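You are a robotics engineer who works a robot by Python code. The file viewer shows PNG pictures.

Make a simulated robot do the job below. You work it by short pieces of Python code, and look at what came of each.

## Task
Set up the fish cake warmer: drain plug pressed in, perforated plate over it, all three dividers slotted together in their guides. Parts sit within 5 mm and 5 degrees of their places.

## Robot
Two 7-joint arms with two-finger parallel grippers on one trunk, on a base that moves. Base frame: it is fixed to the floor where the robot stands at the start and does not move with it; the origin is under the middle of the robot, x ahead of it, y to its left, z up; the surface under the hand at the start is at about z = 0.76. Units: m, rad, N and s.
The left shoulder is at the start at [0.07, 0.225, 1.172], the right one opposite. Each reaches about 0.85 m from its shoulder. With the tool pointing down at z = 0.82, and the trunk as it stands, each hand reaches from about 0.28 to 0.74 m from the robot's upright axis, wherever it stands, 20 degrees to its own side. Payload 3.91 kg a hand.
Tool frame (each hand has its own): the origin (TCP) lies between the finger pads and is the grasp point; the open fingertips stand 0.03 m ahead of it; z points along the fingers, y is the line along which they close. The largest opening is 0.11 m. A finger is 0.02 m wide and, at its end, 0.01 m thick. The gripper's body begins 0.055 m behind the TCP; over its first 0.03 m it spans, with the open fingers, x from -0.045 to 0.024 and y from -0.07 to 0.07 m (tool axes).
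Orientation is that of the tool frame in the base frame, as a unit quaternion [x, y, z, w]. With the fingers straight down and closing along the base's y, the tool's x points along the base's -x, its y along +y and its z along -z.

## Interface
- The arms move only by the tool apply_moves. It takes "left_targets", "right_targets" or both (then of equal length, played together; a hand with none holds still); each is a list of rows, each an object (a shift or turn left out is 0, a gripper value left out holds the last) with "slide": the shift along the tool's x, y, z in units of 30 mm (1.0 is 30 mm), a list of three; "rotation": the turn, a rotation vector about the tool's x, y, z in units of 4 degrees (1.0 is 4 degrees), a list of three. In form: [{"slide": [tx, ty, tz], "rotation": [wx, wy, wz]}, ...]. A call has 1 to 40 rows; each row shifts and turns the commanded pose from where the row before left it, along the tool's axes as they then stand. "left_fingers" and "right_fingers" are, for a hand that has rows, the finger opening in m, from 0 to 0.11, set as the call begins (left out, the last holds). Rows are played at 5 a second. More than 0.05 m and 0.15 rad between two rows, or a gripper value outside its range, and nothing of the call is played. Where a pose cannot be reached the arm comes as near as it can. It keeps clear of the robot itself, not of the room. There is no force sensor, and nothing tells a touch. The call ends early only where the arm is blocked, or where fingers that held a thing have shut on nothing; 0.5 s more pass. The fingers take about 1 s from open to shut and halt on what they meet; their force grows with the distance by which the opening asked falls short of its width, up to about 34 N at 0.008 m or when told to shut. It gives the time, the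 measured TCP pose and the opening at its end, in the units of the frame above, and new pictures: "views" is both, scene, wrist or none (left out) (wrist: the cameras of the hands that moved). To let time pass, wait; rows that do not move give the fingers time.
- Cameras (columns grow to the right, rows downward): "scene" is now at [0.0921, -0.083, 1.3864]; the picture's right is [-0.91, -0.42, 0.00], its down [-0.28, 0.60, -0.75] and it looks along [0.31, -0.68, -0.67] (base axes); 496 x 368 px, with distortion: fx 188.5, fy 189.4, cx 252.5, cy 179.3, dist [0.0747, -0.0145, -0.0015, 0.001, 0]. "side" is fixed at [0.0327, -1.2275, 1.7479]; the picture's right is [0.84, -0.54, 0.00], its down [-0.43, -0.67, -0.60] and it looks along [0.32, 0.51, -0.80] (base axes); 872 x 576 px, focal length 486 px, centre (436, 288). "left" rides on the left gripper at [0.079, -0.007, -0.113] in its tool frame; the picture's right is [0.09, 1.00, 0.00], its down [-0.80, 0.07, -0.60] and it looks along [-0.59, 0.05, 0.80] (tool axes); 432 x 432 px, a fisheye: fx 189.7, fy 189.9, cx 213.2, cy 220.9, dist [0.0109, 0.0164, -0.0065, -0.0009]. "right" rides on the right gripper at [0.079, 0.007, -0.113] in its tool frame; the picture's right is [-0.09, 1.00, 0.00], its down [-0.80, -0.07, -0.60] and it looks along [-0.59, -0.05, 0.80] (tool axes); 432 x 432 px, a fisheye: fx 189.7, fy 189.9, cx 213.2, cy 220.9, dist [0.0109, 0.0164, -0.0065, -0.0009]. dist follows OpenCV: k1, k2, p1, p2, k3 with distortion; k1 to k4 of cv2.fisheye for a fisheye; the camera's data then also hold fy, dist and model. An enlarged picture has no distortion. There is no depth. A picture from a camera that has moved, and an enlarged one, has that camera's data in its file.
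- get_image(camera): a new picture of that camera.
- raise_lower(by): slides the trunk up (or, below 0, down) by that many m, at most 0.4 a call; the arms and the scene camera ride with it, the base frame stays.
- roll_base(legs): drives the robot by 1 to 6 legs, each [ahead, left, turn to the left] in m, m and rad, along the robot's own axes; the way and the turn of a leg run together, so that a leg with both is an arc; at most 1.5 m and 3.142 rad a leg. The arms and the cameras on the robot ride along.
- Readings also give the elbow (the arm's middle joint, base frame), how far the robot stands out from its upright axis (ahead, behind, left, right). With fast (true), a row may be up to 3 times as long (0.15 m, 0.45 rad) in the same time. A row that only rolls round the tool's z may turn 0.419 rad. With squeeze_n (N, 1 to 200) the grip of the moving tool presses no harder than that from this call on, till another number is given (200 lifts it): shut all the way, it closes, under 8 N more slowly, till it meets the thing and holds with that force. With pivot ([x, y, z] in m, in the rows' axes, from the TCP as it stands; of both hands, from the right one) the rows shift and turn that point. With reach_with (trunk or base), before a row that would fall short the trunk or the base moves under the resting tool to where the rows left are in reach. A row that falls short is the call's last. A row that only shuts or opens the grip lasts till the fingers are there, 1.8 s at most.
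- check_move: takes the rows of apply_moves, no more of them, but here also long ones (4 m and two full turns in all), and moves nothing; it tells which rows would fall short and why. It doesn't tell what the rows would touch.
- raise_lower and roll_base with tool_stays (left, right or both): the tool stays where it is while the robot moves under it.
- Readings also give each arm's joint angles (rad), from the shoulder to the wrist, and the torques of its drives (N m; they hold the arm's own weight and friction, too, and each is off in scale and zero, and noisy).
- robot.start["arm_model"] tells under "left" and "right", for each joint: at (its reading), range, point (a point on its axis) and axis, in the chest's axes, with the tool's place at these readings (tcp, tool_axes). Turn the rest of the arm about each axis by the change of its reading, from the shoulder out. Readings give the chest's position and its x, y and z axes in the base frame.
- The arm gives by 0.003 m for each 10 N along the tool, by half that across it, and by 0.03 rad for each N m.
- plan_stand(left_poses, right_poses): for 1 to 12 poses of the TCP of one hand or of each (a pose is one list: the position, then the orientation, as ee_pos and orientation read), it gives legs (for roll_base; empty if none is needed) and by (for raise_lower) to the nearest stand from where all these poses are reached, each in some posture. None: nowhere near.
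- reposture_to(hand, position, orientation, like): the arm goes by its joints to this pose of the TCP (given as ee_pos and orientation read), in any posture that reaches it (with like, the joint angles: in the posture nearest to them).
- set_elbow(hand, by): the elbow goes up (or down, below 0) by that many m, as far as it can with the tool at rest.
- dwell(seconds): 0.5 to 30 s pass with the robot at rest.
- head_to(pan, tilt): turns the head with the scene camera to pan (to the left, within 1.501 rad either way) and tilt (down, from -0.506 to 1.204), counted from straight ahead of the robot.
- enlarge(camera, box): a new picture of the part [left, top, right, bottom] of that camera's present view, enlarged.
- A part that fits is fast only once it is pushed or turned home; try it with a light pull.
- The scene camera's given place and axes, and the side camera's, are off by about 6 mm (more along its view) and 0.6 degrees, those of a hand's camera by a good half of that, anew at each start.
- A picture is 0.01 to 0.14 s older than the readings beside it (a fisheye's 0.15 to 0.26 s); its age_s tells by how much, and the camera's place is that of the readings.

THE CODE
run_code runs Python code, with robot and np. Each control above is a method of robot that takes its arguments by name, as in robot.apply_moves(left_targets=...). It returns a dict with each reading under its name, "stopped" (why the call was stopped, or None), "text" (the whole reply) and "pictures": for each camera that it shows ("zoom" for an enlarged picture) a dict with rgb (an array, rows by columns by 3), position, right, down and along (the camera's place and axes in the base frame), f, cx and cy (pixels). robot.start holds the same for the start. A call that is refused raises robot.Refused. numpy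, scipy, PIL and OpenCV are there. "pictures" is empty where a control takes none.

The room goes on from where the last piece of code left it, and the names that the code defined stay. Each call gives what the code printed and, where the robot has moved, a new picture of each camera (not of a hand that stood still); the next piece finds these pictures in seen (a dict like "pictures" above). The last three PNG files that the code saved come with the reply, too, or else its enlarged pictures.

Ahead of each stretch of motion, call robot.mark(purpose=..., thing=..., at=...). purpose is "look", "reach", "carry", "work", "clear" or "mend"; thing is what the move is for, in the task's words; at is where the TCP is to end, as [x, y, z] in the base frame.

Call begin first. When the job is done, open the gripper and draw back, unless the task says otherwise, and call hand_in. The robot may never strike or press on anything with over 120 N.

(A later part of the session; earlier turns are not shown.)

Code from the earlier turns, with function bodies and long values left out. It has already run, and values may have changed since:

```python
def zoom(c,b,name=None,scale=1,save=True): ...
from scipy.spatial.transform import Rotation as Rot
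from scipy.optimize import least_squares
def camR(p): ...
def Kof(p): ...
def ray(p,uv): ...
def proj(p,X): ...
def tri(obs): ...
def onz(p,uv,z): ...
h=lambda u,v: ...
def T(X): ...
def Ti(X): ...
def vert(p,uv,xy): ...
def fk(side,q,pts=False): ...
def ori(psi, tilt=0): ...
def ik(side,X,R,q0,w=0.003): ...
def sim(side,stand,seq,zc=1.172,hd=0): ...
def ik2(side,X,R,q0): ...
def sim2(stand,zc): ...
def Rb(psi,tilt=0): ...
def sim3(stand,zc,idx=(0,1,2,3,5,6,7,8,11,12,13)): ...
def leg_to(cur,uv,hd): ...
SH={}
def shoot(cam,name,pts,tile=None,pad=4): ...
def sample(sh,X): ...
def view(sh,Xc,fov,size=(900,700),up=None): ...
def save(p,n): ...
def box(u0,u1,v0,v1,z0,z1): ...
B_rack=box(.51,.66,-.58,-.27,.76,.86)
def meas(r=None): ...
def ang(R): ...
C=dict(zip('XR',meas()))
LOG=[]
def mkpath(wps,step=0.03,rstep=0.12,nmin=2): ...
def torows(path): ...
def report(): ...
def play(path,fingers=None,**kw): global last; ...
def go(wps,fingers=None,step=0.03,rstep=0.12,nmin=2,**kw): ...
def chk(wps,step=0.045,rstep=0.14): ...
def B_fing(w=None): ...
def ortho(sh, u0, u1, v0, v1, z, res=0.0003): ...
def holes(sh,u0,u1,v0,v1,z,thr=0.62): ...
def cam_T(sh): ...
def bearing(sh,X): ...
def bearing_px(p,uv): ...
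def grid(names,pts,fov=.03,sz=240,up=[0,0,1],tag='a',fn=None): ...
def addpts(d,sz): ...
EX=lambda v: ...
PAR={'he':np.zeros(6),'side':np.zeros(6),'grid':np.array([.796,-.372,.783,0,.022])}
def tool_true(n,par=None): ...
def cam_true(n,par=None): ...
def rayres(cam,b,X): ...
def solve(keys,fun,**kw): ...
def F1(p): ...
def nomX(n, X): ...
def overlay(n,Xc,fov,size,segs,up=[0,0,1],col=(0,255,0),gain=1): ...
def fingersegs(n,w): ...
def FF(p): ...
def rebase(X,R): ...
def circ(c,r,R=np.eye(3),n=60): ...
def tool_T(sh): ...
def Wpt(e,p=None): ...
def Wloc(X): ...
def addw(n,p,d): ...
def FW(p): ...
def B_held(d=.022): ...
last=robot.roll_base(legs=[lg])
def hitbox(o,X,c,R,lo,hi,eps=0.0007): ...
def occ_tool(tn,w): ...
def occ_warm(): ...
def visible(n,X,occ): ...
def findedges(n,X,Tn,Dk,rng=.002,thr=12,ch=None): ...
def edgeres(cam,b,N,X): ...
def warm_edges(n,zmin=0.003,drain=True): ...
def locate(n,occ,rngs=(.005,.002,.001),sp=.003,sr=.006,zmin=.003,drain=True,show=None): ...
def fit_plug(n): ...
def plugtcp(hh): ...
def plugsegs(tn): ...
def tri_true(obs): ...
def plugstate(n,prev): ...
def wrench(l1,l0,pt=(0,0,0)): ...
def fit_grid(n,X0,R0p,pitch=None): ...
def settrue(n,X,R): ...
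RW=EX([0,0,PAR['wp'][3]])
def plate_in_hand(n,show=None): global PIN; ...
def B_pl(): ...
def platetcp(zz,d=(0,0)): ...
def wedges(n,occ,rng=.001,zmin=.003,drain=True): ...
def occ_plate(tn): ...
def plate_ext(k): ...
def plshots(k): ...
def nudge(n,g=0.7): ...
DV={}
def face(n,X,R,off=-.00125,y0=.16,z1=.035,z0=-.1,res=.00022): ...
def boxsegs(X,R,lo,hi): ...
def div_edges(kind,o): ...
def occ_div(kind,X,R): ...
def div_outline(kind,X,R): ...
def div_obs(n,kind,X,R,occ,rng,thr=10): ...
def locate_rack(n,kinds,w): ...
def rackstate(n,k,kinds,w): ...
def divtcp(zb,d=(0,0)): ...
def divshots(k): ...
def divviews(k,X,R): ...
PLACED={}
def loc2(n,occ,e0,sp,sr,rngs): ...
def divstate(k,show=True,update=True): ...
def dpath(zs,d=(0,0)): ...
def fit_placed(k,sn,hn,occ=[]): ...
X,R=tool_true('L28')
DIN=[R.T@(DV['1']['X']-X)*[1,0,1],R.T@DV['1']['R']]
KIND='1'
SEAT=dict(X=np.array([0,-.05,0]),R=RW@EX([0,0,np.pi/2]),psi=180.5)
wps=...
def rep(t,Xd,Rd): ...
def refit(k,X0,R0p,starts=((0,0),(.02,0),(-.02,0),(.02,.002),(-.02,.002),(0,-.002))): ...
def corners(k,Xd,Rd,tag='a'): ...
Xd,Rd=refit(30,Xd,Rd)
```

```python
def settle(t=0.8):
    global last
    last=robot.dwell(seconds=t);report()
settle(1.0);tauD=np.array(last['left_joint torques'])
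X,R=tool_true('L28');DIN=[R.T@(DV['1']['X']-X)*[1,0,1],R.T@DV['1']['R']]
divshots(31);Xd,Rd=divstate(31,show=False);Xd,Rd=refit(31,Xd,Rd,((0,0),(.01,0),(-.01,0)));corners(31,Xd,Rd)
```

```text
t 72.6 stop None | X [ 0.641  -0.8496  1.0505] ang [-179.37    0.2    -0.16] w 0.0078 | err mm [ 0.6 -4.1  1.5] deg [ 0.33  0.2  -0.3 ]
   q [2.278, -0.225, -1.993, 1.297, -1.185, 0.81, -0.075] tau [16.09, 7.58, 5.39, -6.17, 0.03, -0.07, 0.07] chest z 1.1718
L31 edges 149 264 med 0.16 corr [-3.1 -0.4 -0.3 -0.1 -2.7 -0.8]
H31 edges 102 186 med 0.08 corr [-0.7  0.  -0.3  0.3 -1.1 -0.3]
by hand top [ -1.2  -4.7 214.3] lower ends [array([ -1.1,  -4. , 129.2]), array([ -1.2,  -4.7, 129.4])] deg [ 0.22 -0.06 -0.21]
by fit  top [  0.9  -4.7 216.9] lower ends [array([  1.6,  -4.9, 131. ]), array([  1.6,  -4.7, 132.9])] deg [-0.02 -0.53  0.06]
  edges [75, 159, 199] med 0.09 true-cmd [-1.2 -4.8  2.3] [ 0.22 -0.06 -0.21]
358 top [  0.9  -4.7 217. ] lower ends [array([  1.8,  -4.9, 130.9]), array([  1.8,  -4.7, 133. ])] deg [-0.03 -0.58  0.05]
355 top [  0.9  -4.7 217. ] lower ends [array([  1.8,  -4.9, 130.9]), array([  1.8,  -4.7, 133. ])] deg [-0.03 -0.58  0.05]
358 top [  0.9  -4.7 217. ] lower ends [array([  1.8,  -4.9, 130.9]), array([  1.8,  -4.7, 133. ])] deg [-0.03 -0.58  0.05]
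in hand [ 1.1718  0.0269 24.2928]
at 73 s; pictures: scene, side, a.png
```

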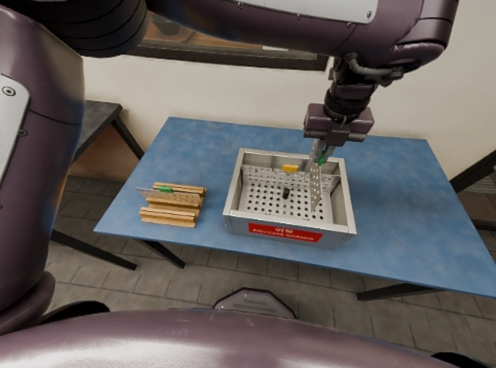

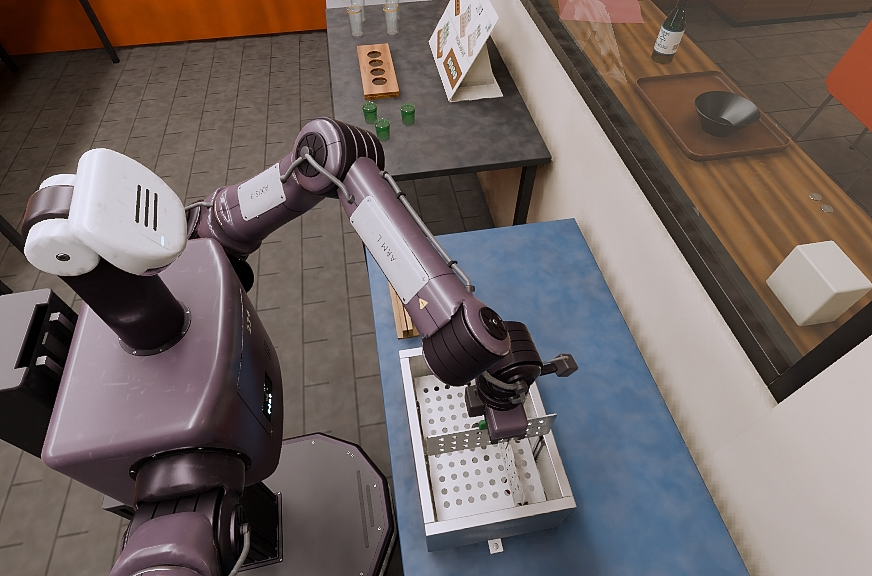

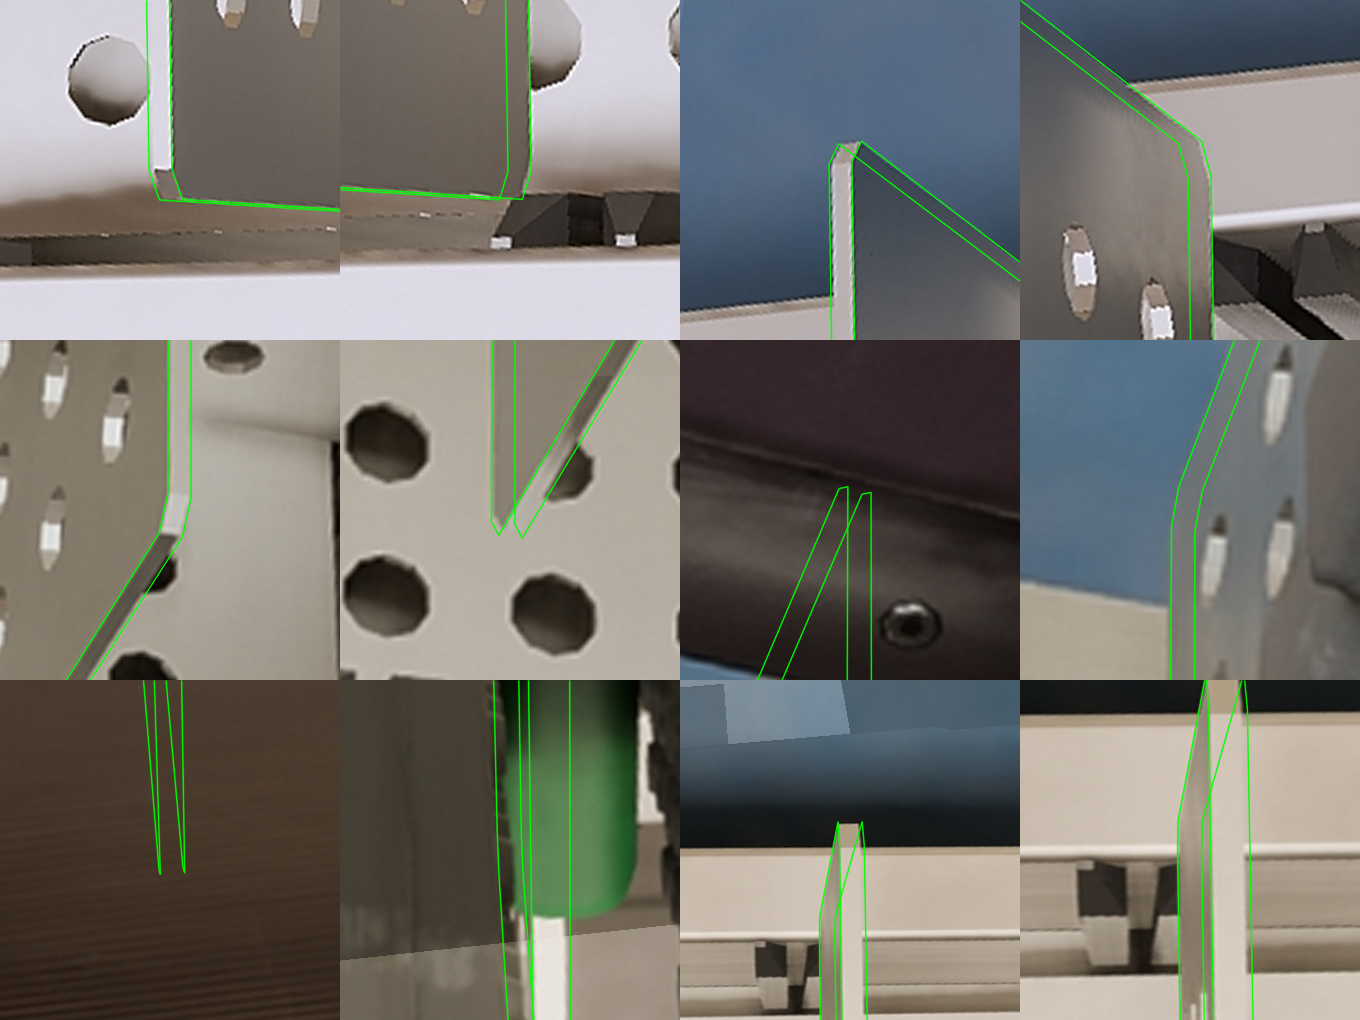

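```python
nudge('L31',.9)
play(dpath([.125,.118,.112,.112,.112],(.0008,.0002)));settle(.5)
divshots(32);Xd,Rd=divstate(32,show=False);Xd,Rd=refit(32,Xd,Rd,((0,0),(.01,0),(-.01,0)));wrench(last,tauD,np.array([0,0,.11]))
def crossview(k,Xd,Rd,tag='a'):
    b=SEAT['X'][1];rows=[]
    for n in ['S%d'%k,'H%d'%k,'L%d'%k]:
        rows.append(np.hstack([overlay(n,Wpt([a,b,z]),.06,(420,340),[],up=[1,0,0])['ov'] for a,z in ((-.1,.1),(.04,.108),(.1,.1))]))
    save(np.vstack(rows),tag)
crossview(32,Xd,Rd)
```

```text
t 74.2 stop None | X [ 0.6402 -0.842   1.03  ] ang [-179.26   -0.25   -0.07] w 0.0078 | err mm [ 0.9  3.4 -1.4] deg [-0.01  0.13  0.07]
   q [2.238, -0.199, -1.997, 1.335, -1.166, 0.763, -0.058] tau [15.48, 7.25, 5.76, -5.93, 0.01, -0.02, 0.08] chest z 1.1718
t 74.7 stop None | X [ 0.6402 -0.8421  1.03  ] ang [-179.26   -0.25   -0.07] w 0.0078 | err mm [ 1.   3.3 -1.4] deg [-0.01  0.13  0.07]
   q [2.236, -0.201, -1.997, 1.335, -1.166, 0.763, -0.058] tau [16.27, 6.64, 5.62, -6.01, 0.06, 0.02, 0.08] chest z 1.1718
L32 edges 132 251 med 0.12 corr [-3.5 -1.4  0.5 -1.1 -1.8  0.3]
H32 edges 100 188 med 0.07 corr [-0.8 -0.  -0.2  0.2 -1.2 -0.2]
by hand top [  0.1   2.2 196.8] lower ends [array([  0.2,   1.9, 111.7]), array([  0.2,   2.1, 111.9])] deg [-0.13 -0.06  0.06]
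by fit  top [  0.2   2.  196.5] lower ends [array([  0.1,   1.7, 111.7]), array([  0.1,   2.1, 111.3])] deg [-0.04  0.12  0.12]
  edges [78, 183, 189] med 0.08 true-cmd [-0.8  2.  -0.2] [-0.13 -0.06  0.06]
342 top [  0.3   2.  196.5] lower ends [array([  0.1,   1.7, 111.7]), array([  0.1,   2.1, 111.3])] deg [-0.05  0.1   0.12]
342 top [  0.3   2.  196.5] lower ends [array([  0.1,   1.7, 111.7]), array([  0.1,   2.1, 111.3])] deg [-0.05  0.1   0.12]
341 top [  0.3   2.  196.5] lower ends [array([  0.1,   1.7, 111.7]), array([  0.1,   2.1, 111.3])] deg [-0.05  0.1   0.12]
in hand [ 1.3616  0.2049 24.5386]
wrench on tool [-0.35  2.63 -0.32 -1.04 -0.2  -0.  ] | force only [0.4 0.2 0.2] chi2 [3.]
at 75 s; pictures: scene, left, side, a.png
```

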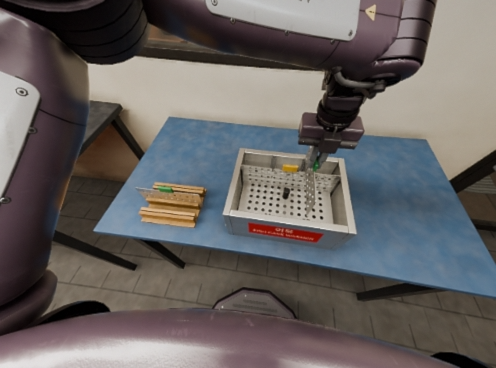

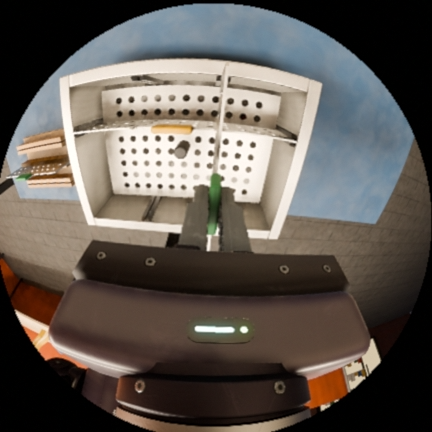

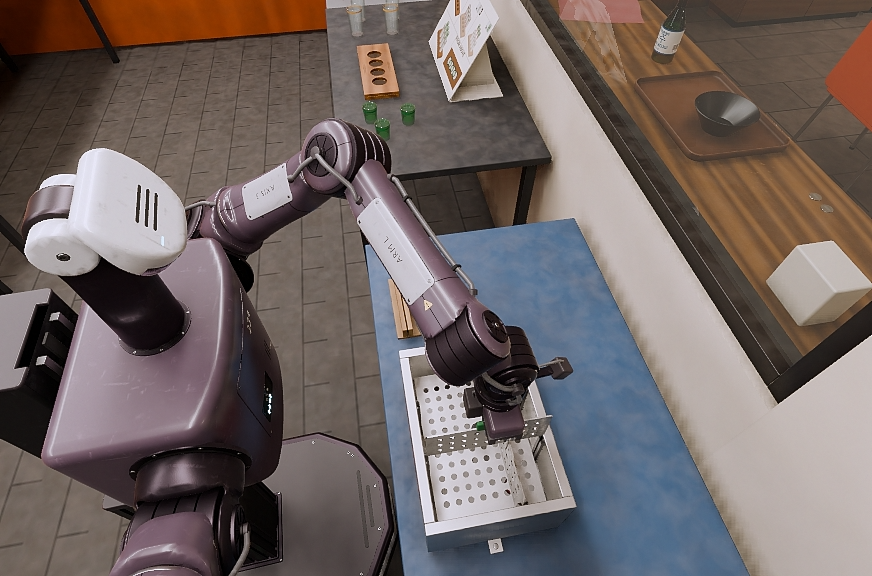

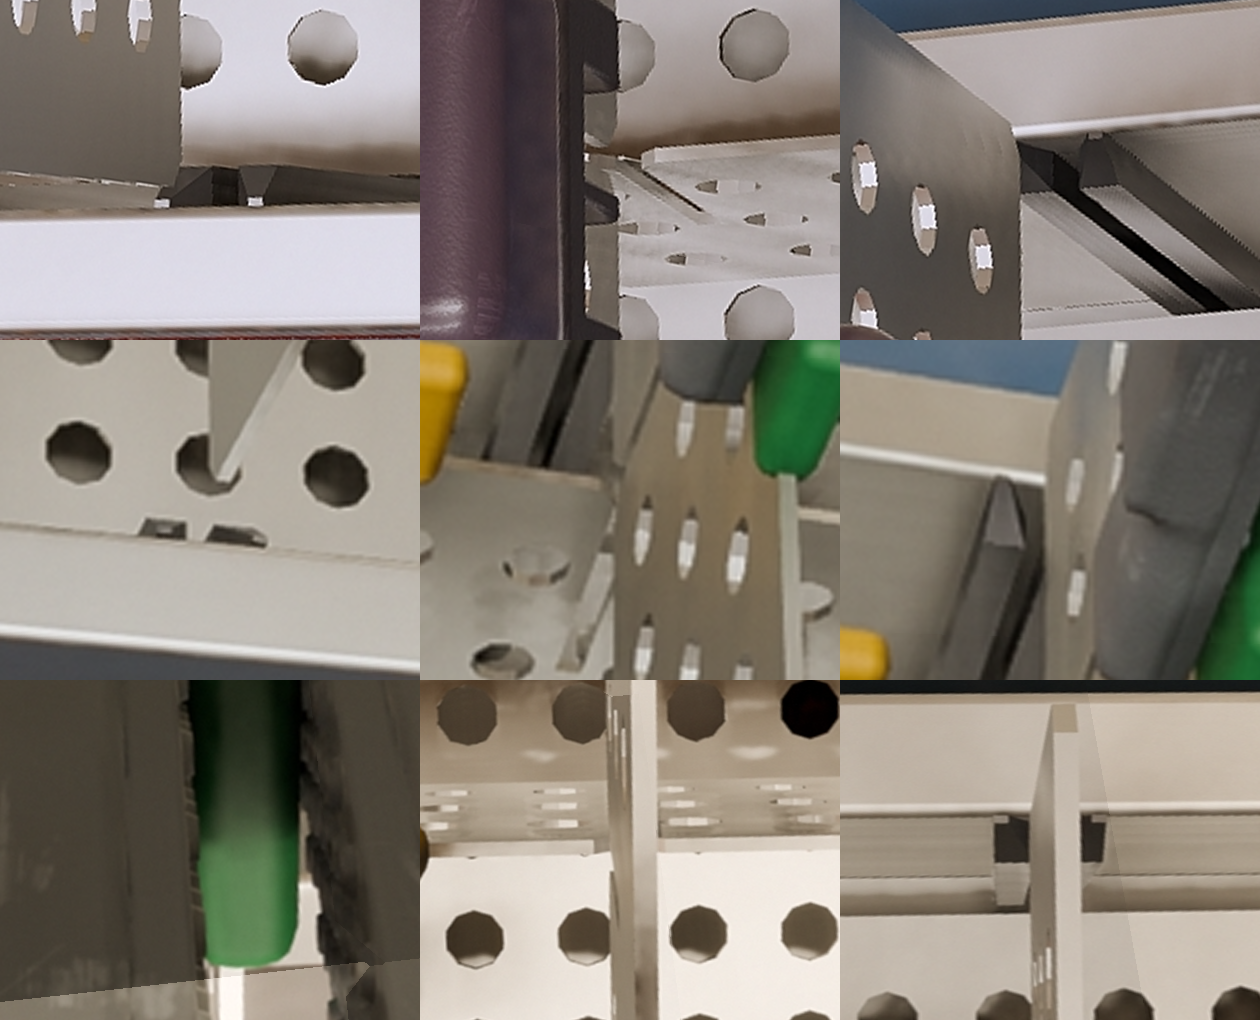

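```python
nudge('L32',.75)
play(dpath([.111,.107,.102,.097,.092,.087,.082,.077],(.0005,.0002)));settle(.5)
divshots(33);Xd,Rd=divstate(33,show=False);Xd,Rd=refit(33,Xd,Rd,((0,0),(.01,0),(-.01,0)));wrench(last,tauD,np.array([0,0,.11]))
def armocc(n):
    X,R=tool_true(n);return occ_tool(n,.008)+[(X,R,[-.06,-.06,-.3],[.045,.06,-.1]),(X,R,[0,-.025,-.15],[.105,.012,-.095])]
fit_placed('3','S33','H33',armocc('L33')+occ_div(KIND,Xd,Rd));crossview(33,Xd,Rd)
```

```text
t 76.6 stop None | X [ 0.6403 -0.8437  0.9949] ang [-179.37   -0.18    0.27] w 0.0078 | err mm [ 1.6  1.5 -1.7] deg [-0.27  0.22  0.03]
   q [2.162, -0.197, -2.012, 1.36, -1.126, 0.682, -0.028] tau [16.64, 6.69, 5.72, -5.52, -0.36, 0.08, 0.12] chest z 1.1718
t 77.1 stop None | X [ 0.6402 -0.8437  0.9951] ang [-179.37   -0.32    0.18] w 0.0078 | err mm [ 1.5  1.4 -1.5] deg [-0.18  0.35  0.03]
   q [2.162, -0.197, -2.012, 1.36, -1.127, 0.682, -0.028] tau [16.96, 6.56, 5.94, -5.79, -0.43, 0.04, 0.09] chest z 1.1709
L33 edges 120 242 med 0.14 corr [-2.9 -0.2  0.  -0.4 -2.   0.1]
H33 edges 84 185 med 0.08 corr [-0.6 -0.2 -0.1  0.4 -1.  -0.1]
by hand top [  0.4   1.2 160.5] lower ends [array([ 0.3,  0.9, 75.7]), array([ 0.3,  0.9, 75.4])] deg [-0.25  0.1   0.01]
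by fit  top [  0.2   1.2 160.9] lower ends [array([ 0.2,  0.8, 76. ]), array([ 0.2,  0.9, 75.8])] deg [-0.26  0.06  0.02]
  edges [76, 185, 165] med 0.07 true-cmd [-0.1  1.1 -1.5] [-0.25  0.1   0.01]
341 top [  0.2   1.2 160.9] lower ends [array([ 0.2,  0.8, 76. ]), array([ 0.2,  0.9, 75.8])] deg [-0.27  0.04  0.02]
341 top [  0.2   1.2 160.9] lower ends [array([ 0.2,  0.8, 76. ]), array([ 0.2,  0.9, 75.8])] deg [-0.27  0.04  0.01]
341 top [  0.2   1.2 160.9] lower ends [array([ 0.2,  0.8, 76. ]), array([ 0.2,  0.9, 75.8])] deg [-0.27  0.04  0.01]
in hand [ 1.1899  0.213  24.1784]
wrench on tool [ 1.53  1.98 -2.48 -1.36  0.32 -0.02] | force only [ 0.8 -1.2 -1.5] chi2 [12.1]
divider 3 top middle [ 39.4   0.3 111.3] deg [-0.02  0.03  0.07] [147, 353] med 0.07
at 77 s; pictures: scene, left, side, a.png
```

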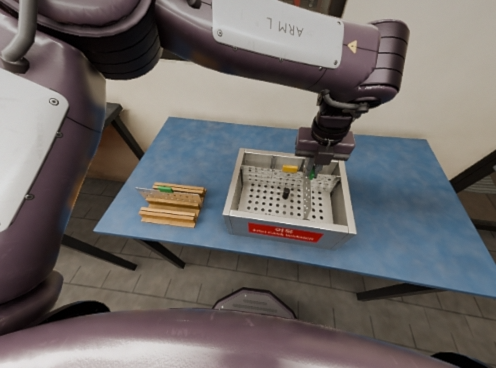

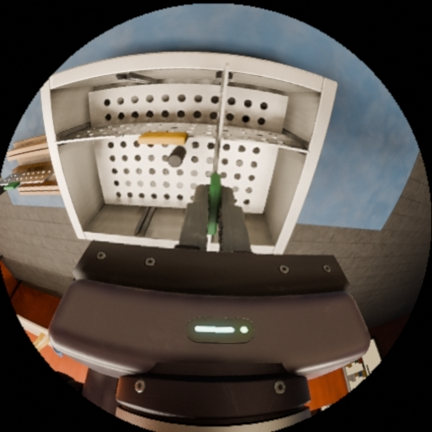

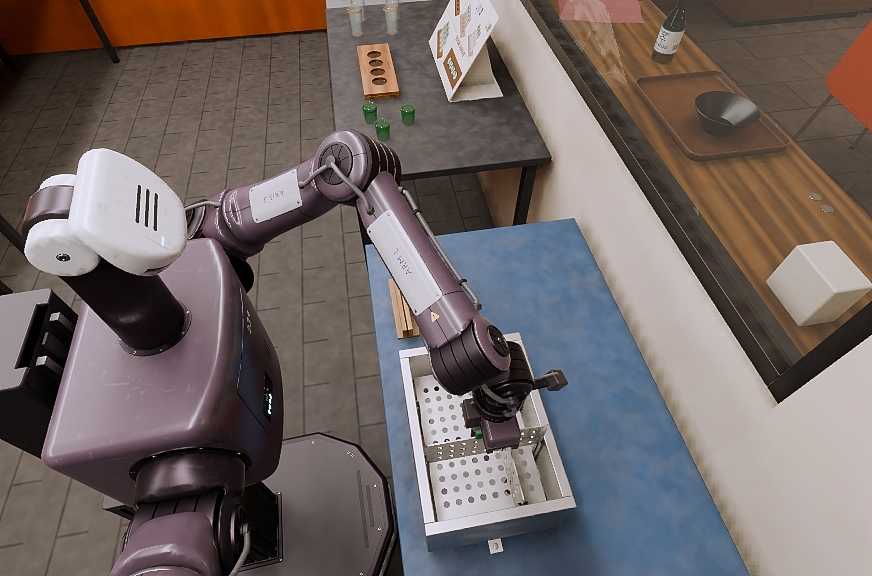

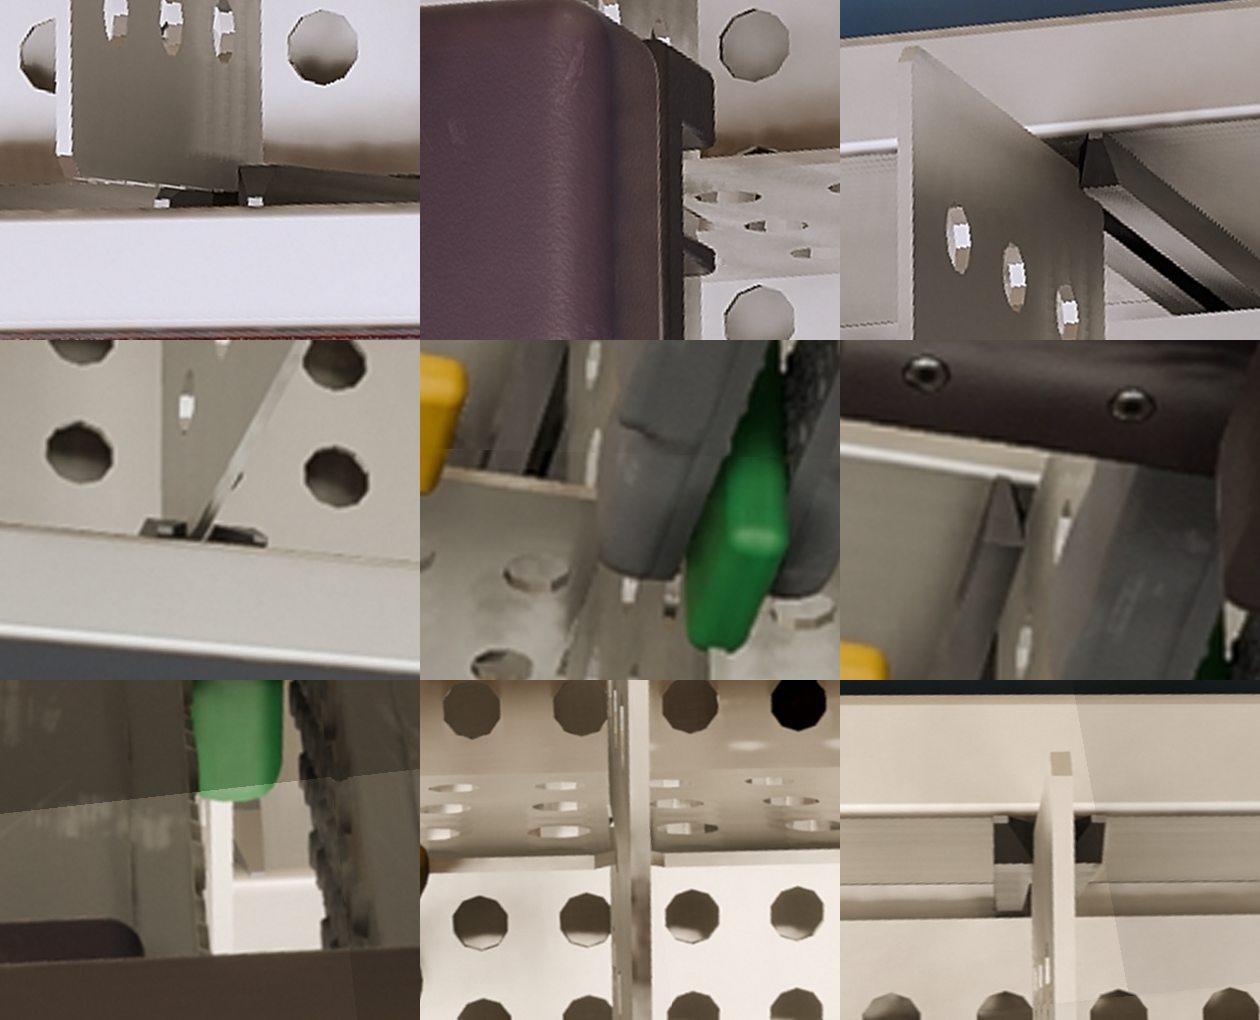

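```python
nudge('L33',.9)
play(dpath([.074,.070,.066,.062,.055,.046,.038,.031,.027,.0245],(-.0002,.0001)));settle(.5)
divshots(34);Xd,Rd=divstate(34,show=False);Xd,Rd=refit(34,Xd,Rd,((0,0),(.01,0),(-.01,0)));wrench(last,LOG[-2][1],np.array([0,0,.11]))
fit_placed('3','S34','H34',armocc('L34')+occ_div(KIND,Xd,Rd));crossview(34,Xd,Rd)
```

```text
t 79.4 stop None | X [ 0.6396 -0.8421  0.9457] ang [-179.37   -0.2     0.16] w 0.0078 | err mm [1.4 3.1 1.9] deg [-0.18  0.18  0.03]
   q [2.065, -0.213, -2.051, 1.361, -1.079, 0.592, -0.005] tau [15.1, 5.02, 4.55, -4.53, -0.18, 0.01, -0.03] chest z 1.1707
t 79.9 stop None | X [ 0.6396 -0.8421  0.9457] ang [-179.37   -0.2     0.16] w 0.0078 | err mm [1.4 3.1 1.9] deg [-0.18  0.18  0.03]
   q [2.065, -0.213, -2.051, 1.361, -1.079, 0.592, -0.005] tau [15.34, 5.53, 4.61, -4.65, -0.3, -0.2, 0.08] chest z 1.1706
L34 edges 99 214 med 0.13 corr [-2.  -0.6 -0.8  1.8 -1.3  1.1]
H34 edges 70 185 med 0.08 corr [-0.3 -0.3  0.   0.7 -0.1 -0.1]
by hand top [  0.2   0.8 112.1] lower ends [array([ 0.1,  0.5, 27.3]), array([ 0.1,  0.7, 27. ])] deg [-0.08  0.09  0.05]
by fit  top [ -0.1   0.9 112.2] lower ends [array([-0.3,  0.8, 27.4]), array([-0.3,  0.7, 26.9])] deg [-0.12  0.16 -0.02]
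  edges [56, 153, 136] med 0.08 true-cmd [0.4 0.7 2.6] [-0.08  0.09  0.05]
248 top [ -0.1   0.9 112.1] lower ends [array([-0.3,  0.8, 27.5]), array([-0.3,  0.7, 26.8])] deg [-0.13  0.17 -0.02]
247 top [ -0.1   0.9 112.2] lower ends [array([-0.3,  0.8, 27.5]), array([-0.3,  0.7, 26.8])] deg [-0.13  0.17 -0.02]
246 top [ -0.1   0.9 112.2] lower ends [array([-0.3,  0.8, 27.5]), array([-0.3,  0.7, 26.8])] deg [-0.13  0.17 -0.02]
in hand [ 0.9261  0.0259 24.1529]
wrench on tool [-0.02  0.75  4.8  -0.28  0.29  0.05] | force only [-0.8  0.2  5.3] chi2 [2.8]
divider 3 top middle [ 41.5   0.3 111.1] deg [-0.05  1.41  0.02] [111, 299] med 0.08
at 80 s; pictures: scene, left, side, a.png
```

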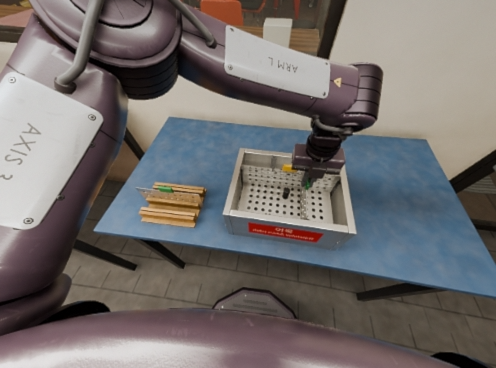

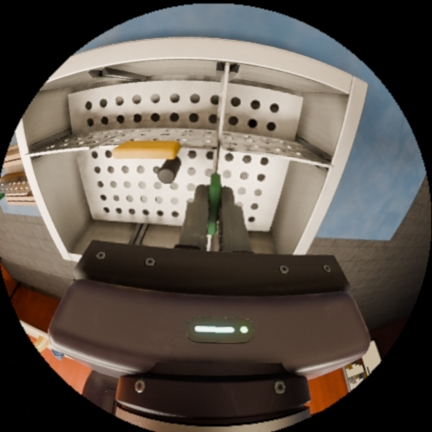

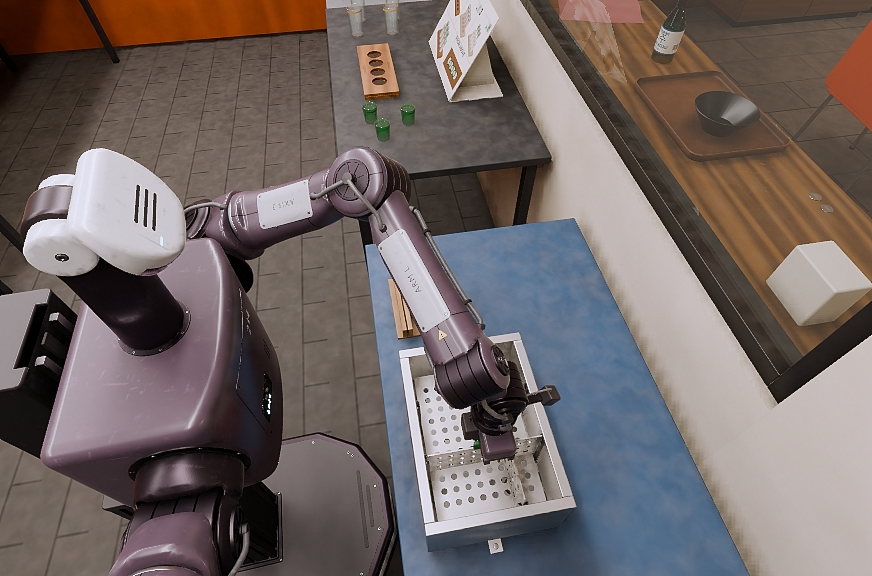

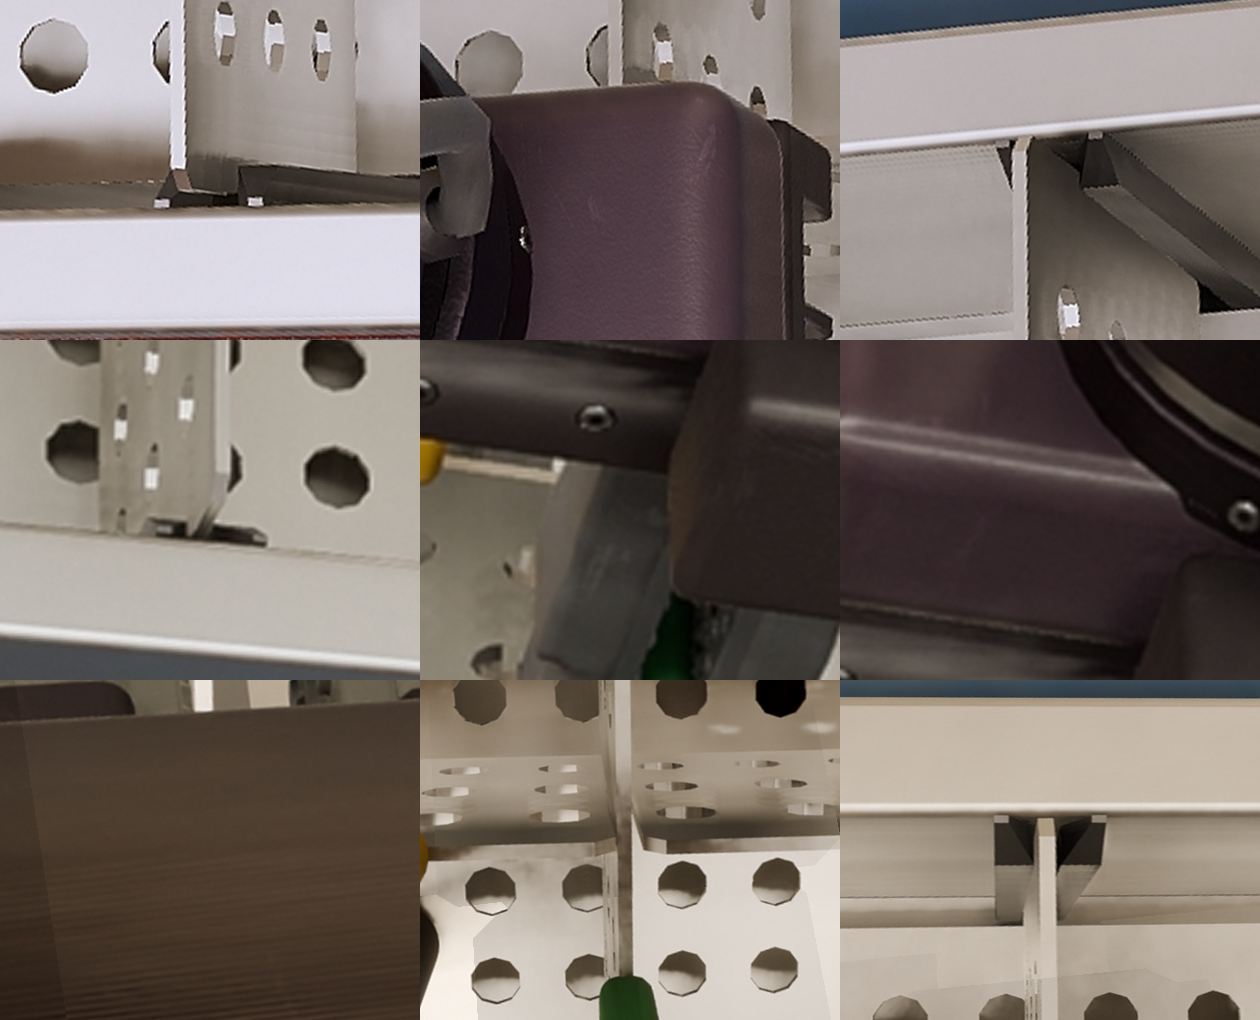

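```python
PLACED['1']=(Xd,Rd)
robot.mark(purpose='clear',thing='first short divider',at=Ti(C['X']+[0,0,.05]).tolist())
go([(C['X']+[0,0,.0005],C['psi'],C['R'])],fingers=0.036,nmin=1)
G2=DV['2']['X']+[0,0,.025]
wps=[(C['X']+[0,.001,.048],181,0),([.62,-.70,1.005],215,0),([.597,-.51,.97],262,0),(G2+[0,-.008,.052],271.4,0),(G2+[0,0,.012],271.4,0)]
p=mkpath(wps+[(G2,271.4,0),(G2+[0,0,.06],271.4,0),([.595,-.44,1.0],268,0),([.61,-.53,1.06],230,0),([.635,-.70,1.065],184,0),([.639,-.745,1.04],180.5,0)],.045,.14)
p=[p[int(i)] for i in np.linspace(0,len(p)-1,min(40,len(p)))];t=robot.check_move(left_targets=torows(p))['text'];print(t)
assert 'every row is in reach' in t
robot.mark(purpose='reach',thing='second short divider',at=Ti(G2).tolist())
go(wps,step=.04);settle(.5)
rackstate('L35','2','2',.036)
shoot('side','S35',[box(.51,.77,-.97,-.62,.8,.95),B_rack]);shoot('scene','H35',[box(.51,.77,-.97,-.62,.8,.95),B_rack])
loc2('H35',[],PAR['nH8'],.002,.002,(.002,.0008));fit_placed('3','S35','H35');fit_placed('1','S35','H35')
save(overlay('L35',[.59,-.37,.82],.26,(1200,800),[s for k in '2' for s in div_outline(k,DV[k]['X'],DV[k]['R'])],up=[1,0,0])['ov'],'a')
```

```text
t 80.9 stop None | X [ 0.6396 -0.8438  0.943 ] ang [-179.37   -0.22    0.04] w 0.0357 | err mm [ 1.4  1.5 -1.3] deg [-0.07  0.21  0.03]
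   q [2.061, -0.216, -2.053, 1.361, -1.079, 0.59, -0.003] tau [16.36, 5.4, 6.07, -4.33, 0.06, 0.0, 0.02] chest z 1.1705
every row is in reach
t 85.6 stop None | X [ 0.5927 -0.4184  0.8907] ang [-88.76   0.16  -0.03] w 0.0357 | err mm [2.7 3.  0.8] deg [ 0.16  0.03 -0.16]
   q [2.14, 1.056, -2.335, 1.963, -1.234, 0.15, 0.801] tau [12.15, -4.86, 7.5, -1.44, 0.03, 0.1, 0.07] chest z 1.1724
t 86.1 stop None | X [ 0.5926 -0.4184  0.8905] ang [-88.76   0.22  -0.13] w 0.0357 | err mm [2.6 2.9 0.6] deg [ 0.22  0.13 -0.16]
   q [2.14, 1.056, -2.335, 1.963, -1.234, 0.15, 0.801] tau [12.56, -4.03, 7.42, -0.86, 0.02, 0.0, 0.03] chest z 1.1724
L35 edges 72 med 0.05 corr [-0.2 -0.8  0.6 -0.1 19.2  0. ] sd [0.1  0.49 3.   3.99 1.59 0.47]
top edge in tool [-0.0018 -0.0032  0.0394] [-0.1438 -1.3205  0.0147] true-cmd [4.0202 1.8428 2.3283]
H35 edges 111 182 med 0.08 corr [-0.4 -0.1 -0.2  0.5 -0.8 -0.2]
divider 3 top middle [ 41.4   0.3 111.3] deg [-0.06  1.33  0.03] [422, 407] med 0.08
divider 1 top middle [  0.1 -49.1 111.9] deg [ 0.25  0.04 90.03] [308, 203] med 0.08
at 86 s; pictures: scene, left, side, a.png
```

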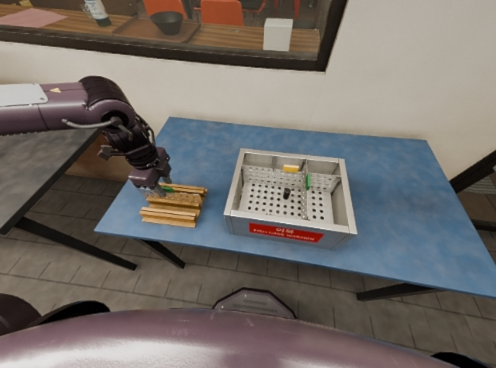

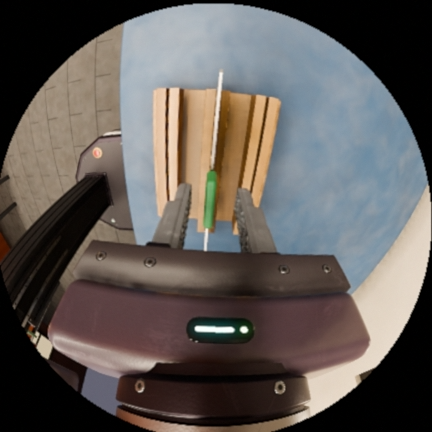

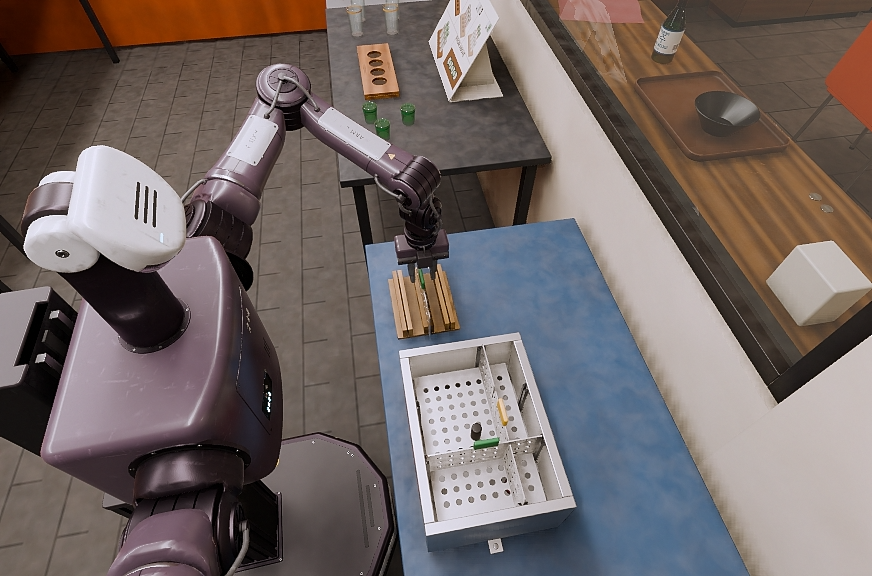

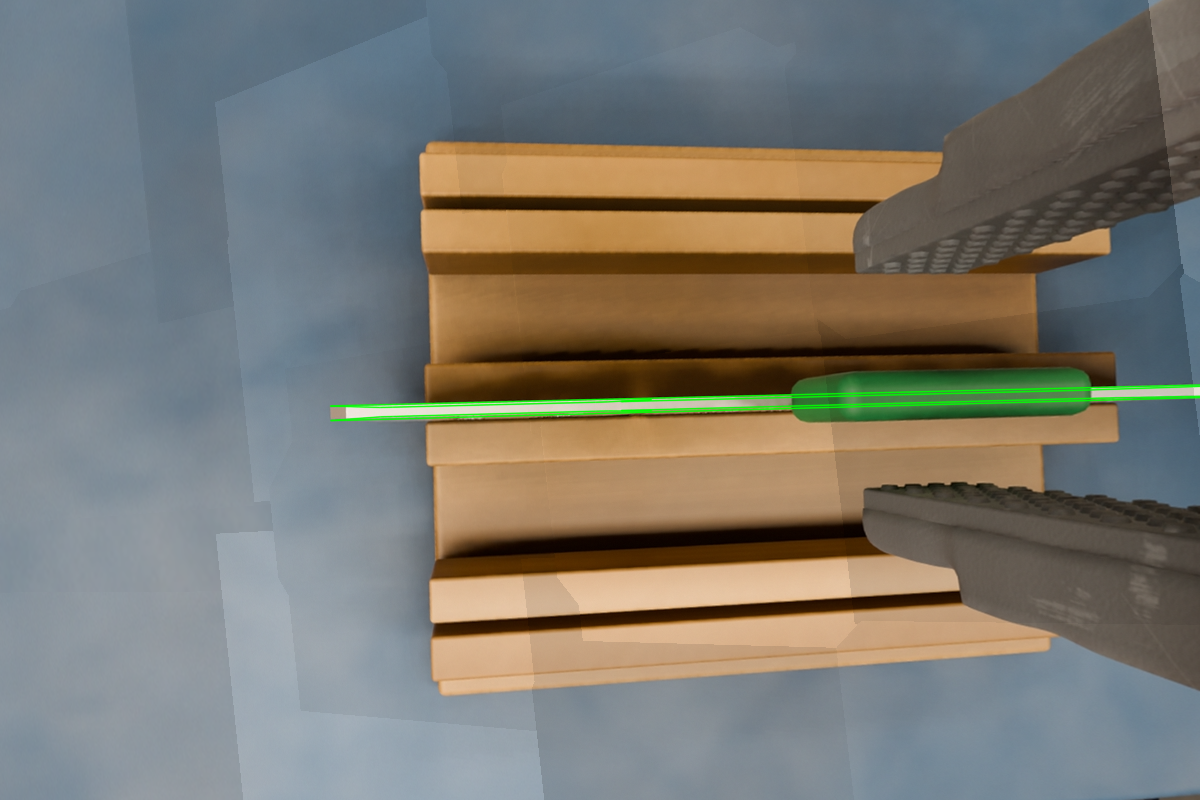

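```python
C['X']=C['X']+np.array([.0027,.0017,.001])
go([(G2,271.4,0)],nmin=2)
rackstate('L36','2','2',.036)
X,R=tool_true('L36');d0=R.T@(DV['2']['X']-X);assert abs(d0[1])<.002 and abs(d0[0])<.005
DIN=[d0*[1,0,1],ori(271.4).T@DV['2']['R']]
go([(C['X']+[d0[1]*.6,0,0],C['psi'],C['R'])],fingers=0.0,nmin=1)
assert .004<last['left_gripper_width']<.011
KIND='2';SEAT=dict(X=np.array([0,.05,0]),R=RW@EX([0,0,-np.pi/2]),psi=180.5)
robot.mark(purpose='carry',thing='second short divider',at=Ti(divtcp(.026)[0]).tolist())
go([(C['X']+[0,0,.055],271.4,0),([.594,-.435,.995],267,0),([.61,-.53,1.06],228,0),([.634,-.69,1.068],186,0),divtcp(.128)],step=.035);settle(.8)
tauD=np.array(last['left_joint torques'])
divshots(37);Xd,Rd=divstate(37,show=False);Xd,Rd=refit(37,Xd,Rd);corners(37,Xd,Rd)
save(overlay('S37',Xd+[0,0,-.07],.30,(1100,1000),[],up=[1,0,0])['ov'],'b')
shoot('right','R37',[box(.52,.76,-.76,-.73,.9,1.06)],tile=(40,40));save(view(SH['R37'],Xd+[0,0,-.06],.28,(1200,600),up=[0,0,1]),'c')
```

```text
t 87.0 stop None | X [ 0.5882 -0.4216  0.8774] ang [-88.76   0.13  -0.19] w 0.0357 | err mm [-1.8 -0.3 -0.5] deg [ 0.12  0.19 -0.16]
   q [2.066, 1.075, -2.285, 1.97, -1.237, 0.106, 0.803] tau [12.26, -4.49, 7.33, -1.11, 0.07, -0.04, 0.01] chest z 1.1719
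L36 edges 73 med 0.04 corr [-1.5 -5.2 17.9 12.8 -4.   2.7] sd [0.2  0.81 2.59 6.96 1.76 0.64]
top edge in tool [0.0045 0.0025 0.0426] [-0.8847 -0.0253 -0.0653] true-cmd [-2.3925 -5.2023 17.5684]
Traceback (most recent call last):
  File "code64", line 5, in <module>
    X,R=tool_true('L36');d0=R.T@(DV['2']['X']-X);assert abs(d0[1])<.002 and abs(d0[0])<.005
                                                        ^^^^^^^^^^^^^^^^^^^^^^^^^^^^^^^^^^^
AssertionError
at 87 s; pictures: scene, left, side, 1763_zoom.png, 1764_zoom.png, 1765_zoom.png
```

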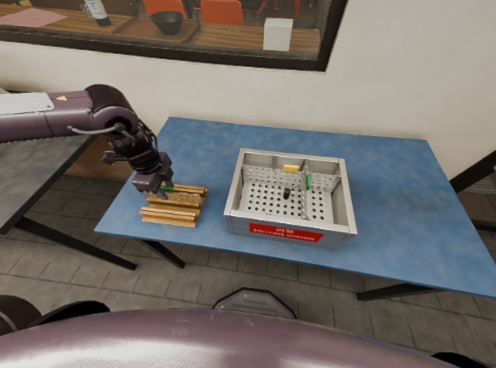

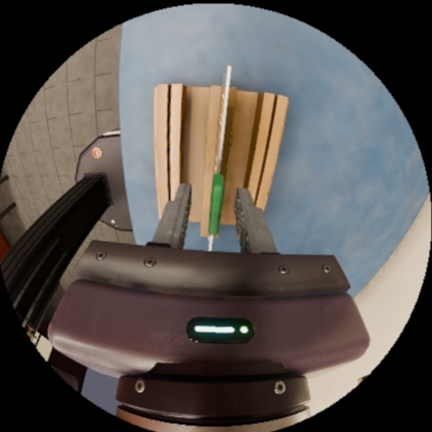

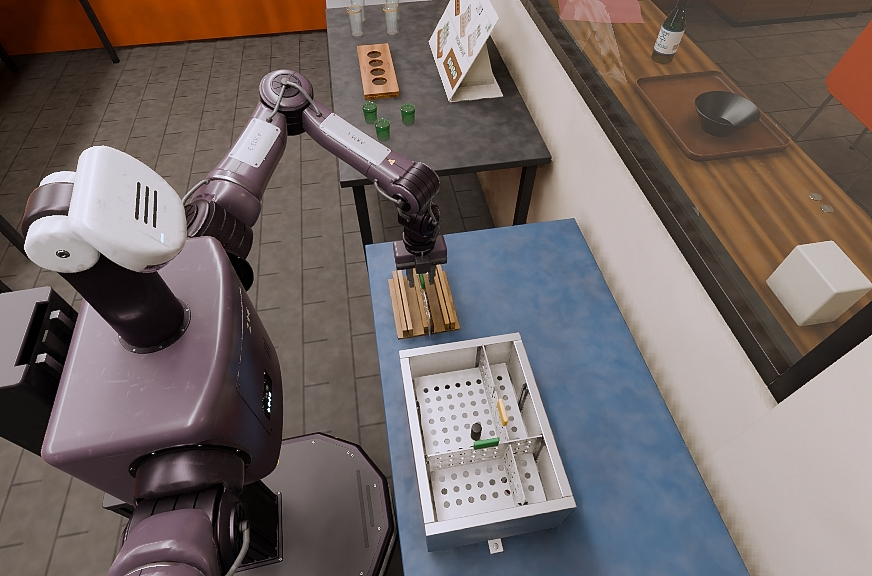

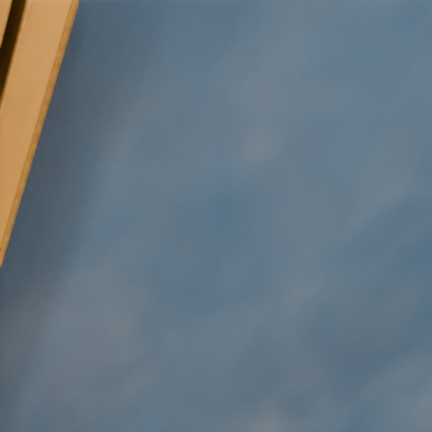

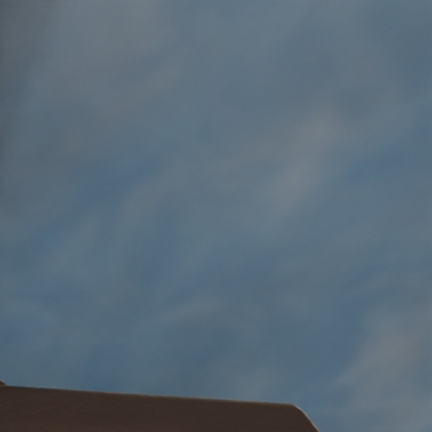

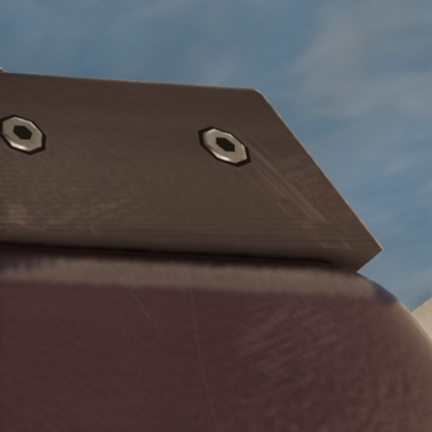

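```python
DIN=[np.array([0.0005,0,.0245]),ori(271.4).T@DV['2']['R']]
go([(C['X']+[.0017,0,0],C['psi'],C['R'])],fingers=0.0,nmin=5)
assert .004<last['left_gripper_width']<.011
KIND='2';SEAT=dict(X=np.array([0,.05,0]),R=RW@EX([0,0,-np.pi/2]),psi=180.5)
robot.mark(purpose='carry',thing='second short divider',at=Ti(divtcp(.026)[0]).tolist())
go([(C['X']+[0,0,.055],271.4,0),([.594,-.435,.995],267,0),([.61,-.53,1.06],228,0),([.634,-.69,1.068],186,0),divtcp(.128)],step=.035);settle(.8)
tauD=np.array(last['left_joint torques'])
divshots(37);Xd,Rd=divstate(37,show=False);Xd,Rd=refit(37,Xd,Rd);corners(37,Xd,Rd)
save(overlay('S37',Xd+[0,0,-.07],.30,(1100,1000),[],up=[1,0,0])['ov'],'b')
shoot('right','R37',[box(.52,.76,-.76,-.73,.9,1.06)],tile=(40,40));save(view(SH['R37'],Xd+[0,0,-.06],.28,(1200,600),up=[0,0,1]),'c')
```

```text
t 88.8 stop None | X [ 0.591  -0.4208  0.878 ] ang [-88.6    0.07  -0.51] w 0.0077 | err mm [-0.7  0.5  0.1] deg [ 0.06  0.51 -0.  ]
   q [2.063, 1.065, -2.283, 1.955, -1.239, 0.117, 0.799] tau [11.92, -4.62, 7.74, -1.29, 0.42, -0.07, 0.11] chest z 1.1719
t 93.5 stop None | X [ 0.6374 -0.7475  1.0472] ang [-179.49    0.      0.  ] w 0.0077 | err mm [-0.7 -1.9 -0.4] deg [ 0.    0.   -0.01]
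   q [2.323, 0.091, -2.035, 1.625, -1.143, 0.723, -0.099] tau [16.6, 4.52, 6.22, -5.79, -0.04, 0.0, 0.01] chest z 1.1732
t 94.3 stop None | X [ 0.6374 -0.7471  1.0473] ang [-179.49    0.      0.  ] w 0.0077 | err mm [-0.7 -1.6 -0.3] deg [ 0.    0.   -0.01]
   q [2.323, 0.093, -2.037, 1.625, -1.145, 0.723, -0.099] tau [15.71, 4.37, 6.02, -5.55, 0.01, 0.01, 0.03] chest z 1.1732
L37 edges 136 196 med 0.11 corr [-1.9 -1.7 -0.3  1.7 -0.5  1.8]
H37 edges 101 173 med 0.07 corr [-0.8 -0.  -0.3  0.4 -1.3 -0.4]
by hand top [ -2.8  -2.4 213.9] lower ends [array([ -2.6,  -2.2, 129.1]), array([ -2.6,  -2.2, 128.6])] deg [ 0.16 -0.13  0.01]
by fit  top [ -2.8  -2.4 214.8] lower ends [array([ -3. ,  -2.6, 129.6]), array([ -3.,  -2., 130.])] deg [ 0.04  0.12 -0.15]
  edges [75, 309, 80] med 0.11 true-cmd [-2.8 -2.5  0.9] [ 0.16 -0.13  0.01]
349 top [ -2.8  -2.4 214.8] lower ends [array([ -3. ,  -2.6, 129.6]), array([ -3.,  -2., 130.])] deg [ 0.05  0.12 -0.15]
345 top [ -2.8  -2.4 214.8] lower ends [array([ -3. ,  -2.6, 129.6]), array([ -3.,  -2., 130.])] deg [ 0.05  0.12 -0.15]
345 top [ -2.8  -2.4 214.8] lower ends [array([ -3. ,  -2.6, 129.6]), array([ -3.,  -2., 130.])] deg [ 0.05  0.12 -0.15]
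347 top [ -2.8  -2.4 214.8] lower ends [array([ -3. ,  -2.6, 129.6]), array([ -3.,  -2., 130.])] deg [ 0.05  0.13 -0.15]
348 top [ -2.8  -2.4 214.8] lower ends [array([ -3. ,  -2.6, 129.6]), array([ -3.,  -2., 130.])] deg [ 0.05  0.12 -0.15]
345 top [ -2.8  -2.4 214.8] lower ends [array([ -3. ,  -2.6, 129.6]), array([ -3.,  -2., 130.])] deg [ 0.05  0.12 -0.15]
in hand [ 0.4727 -0.0463 23.5831]
at 94 s; pictures: scene, left, side, a.png, b.png, c.png
```

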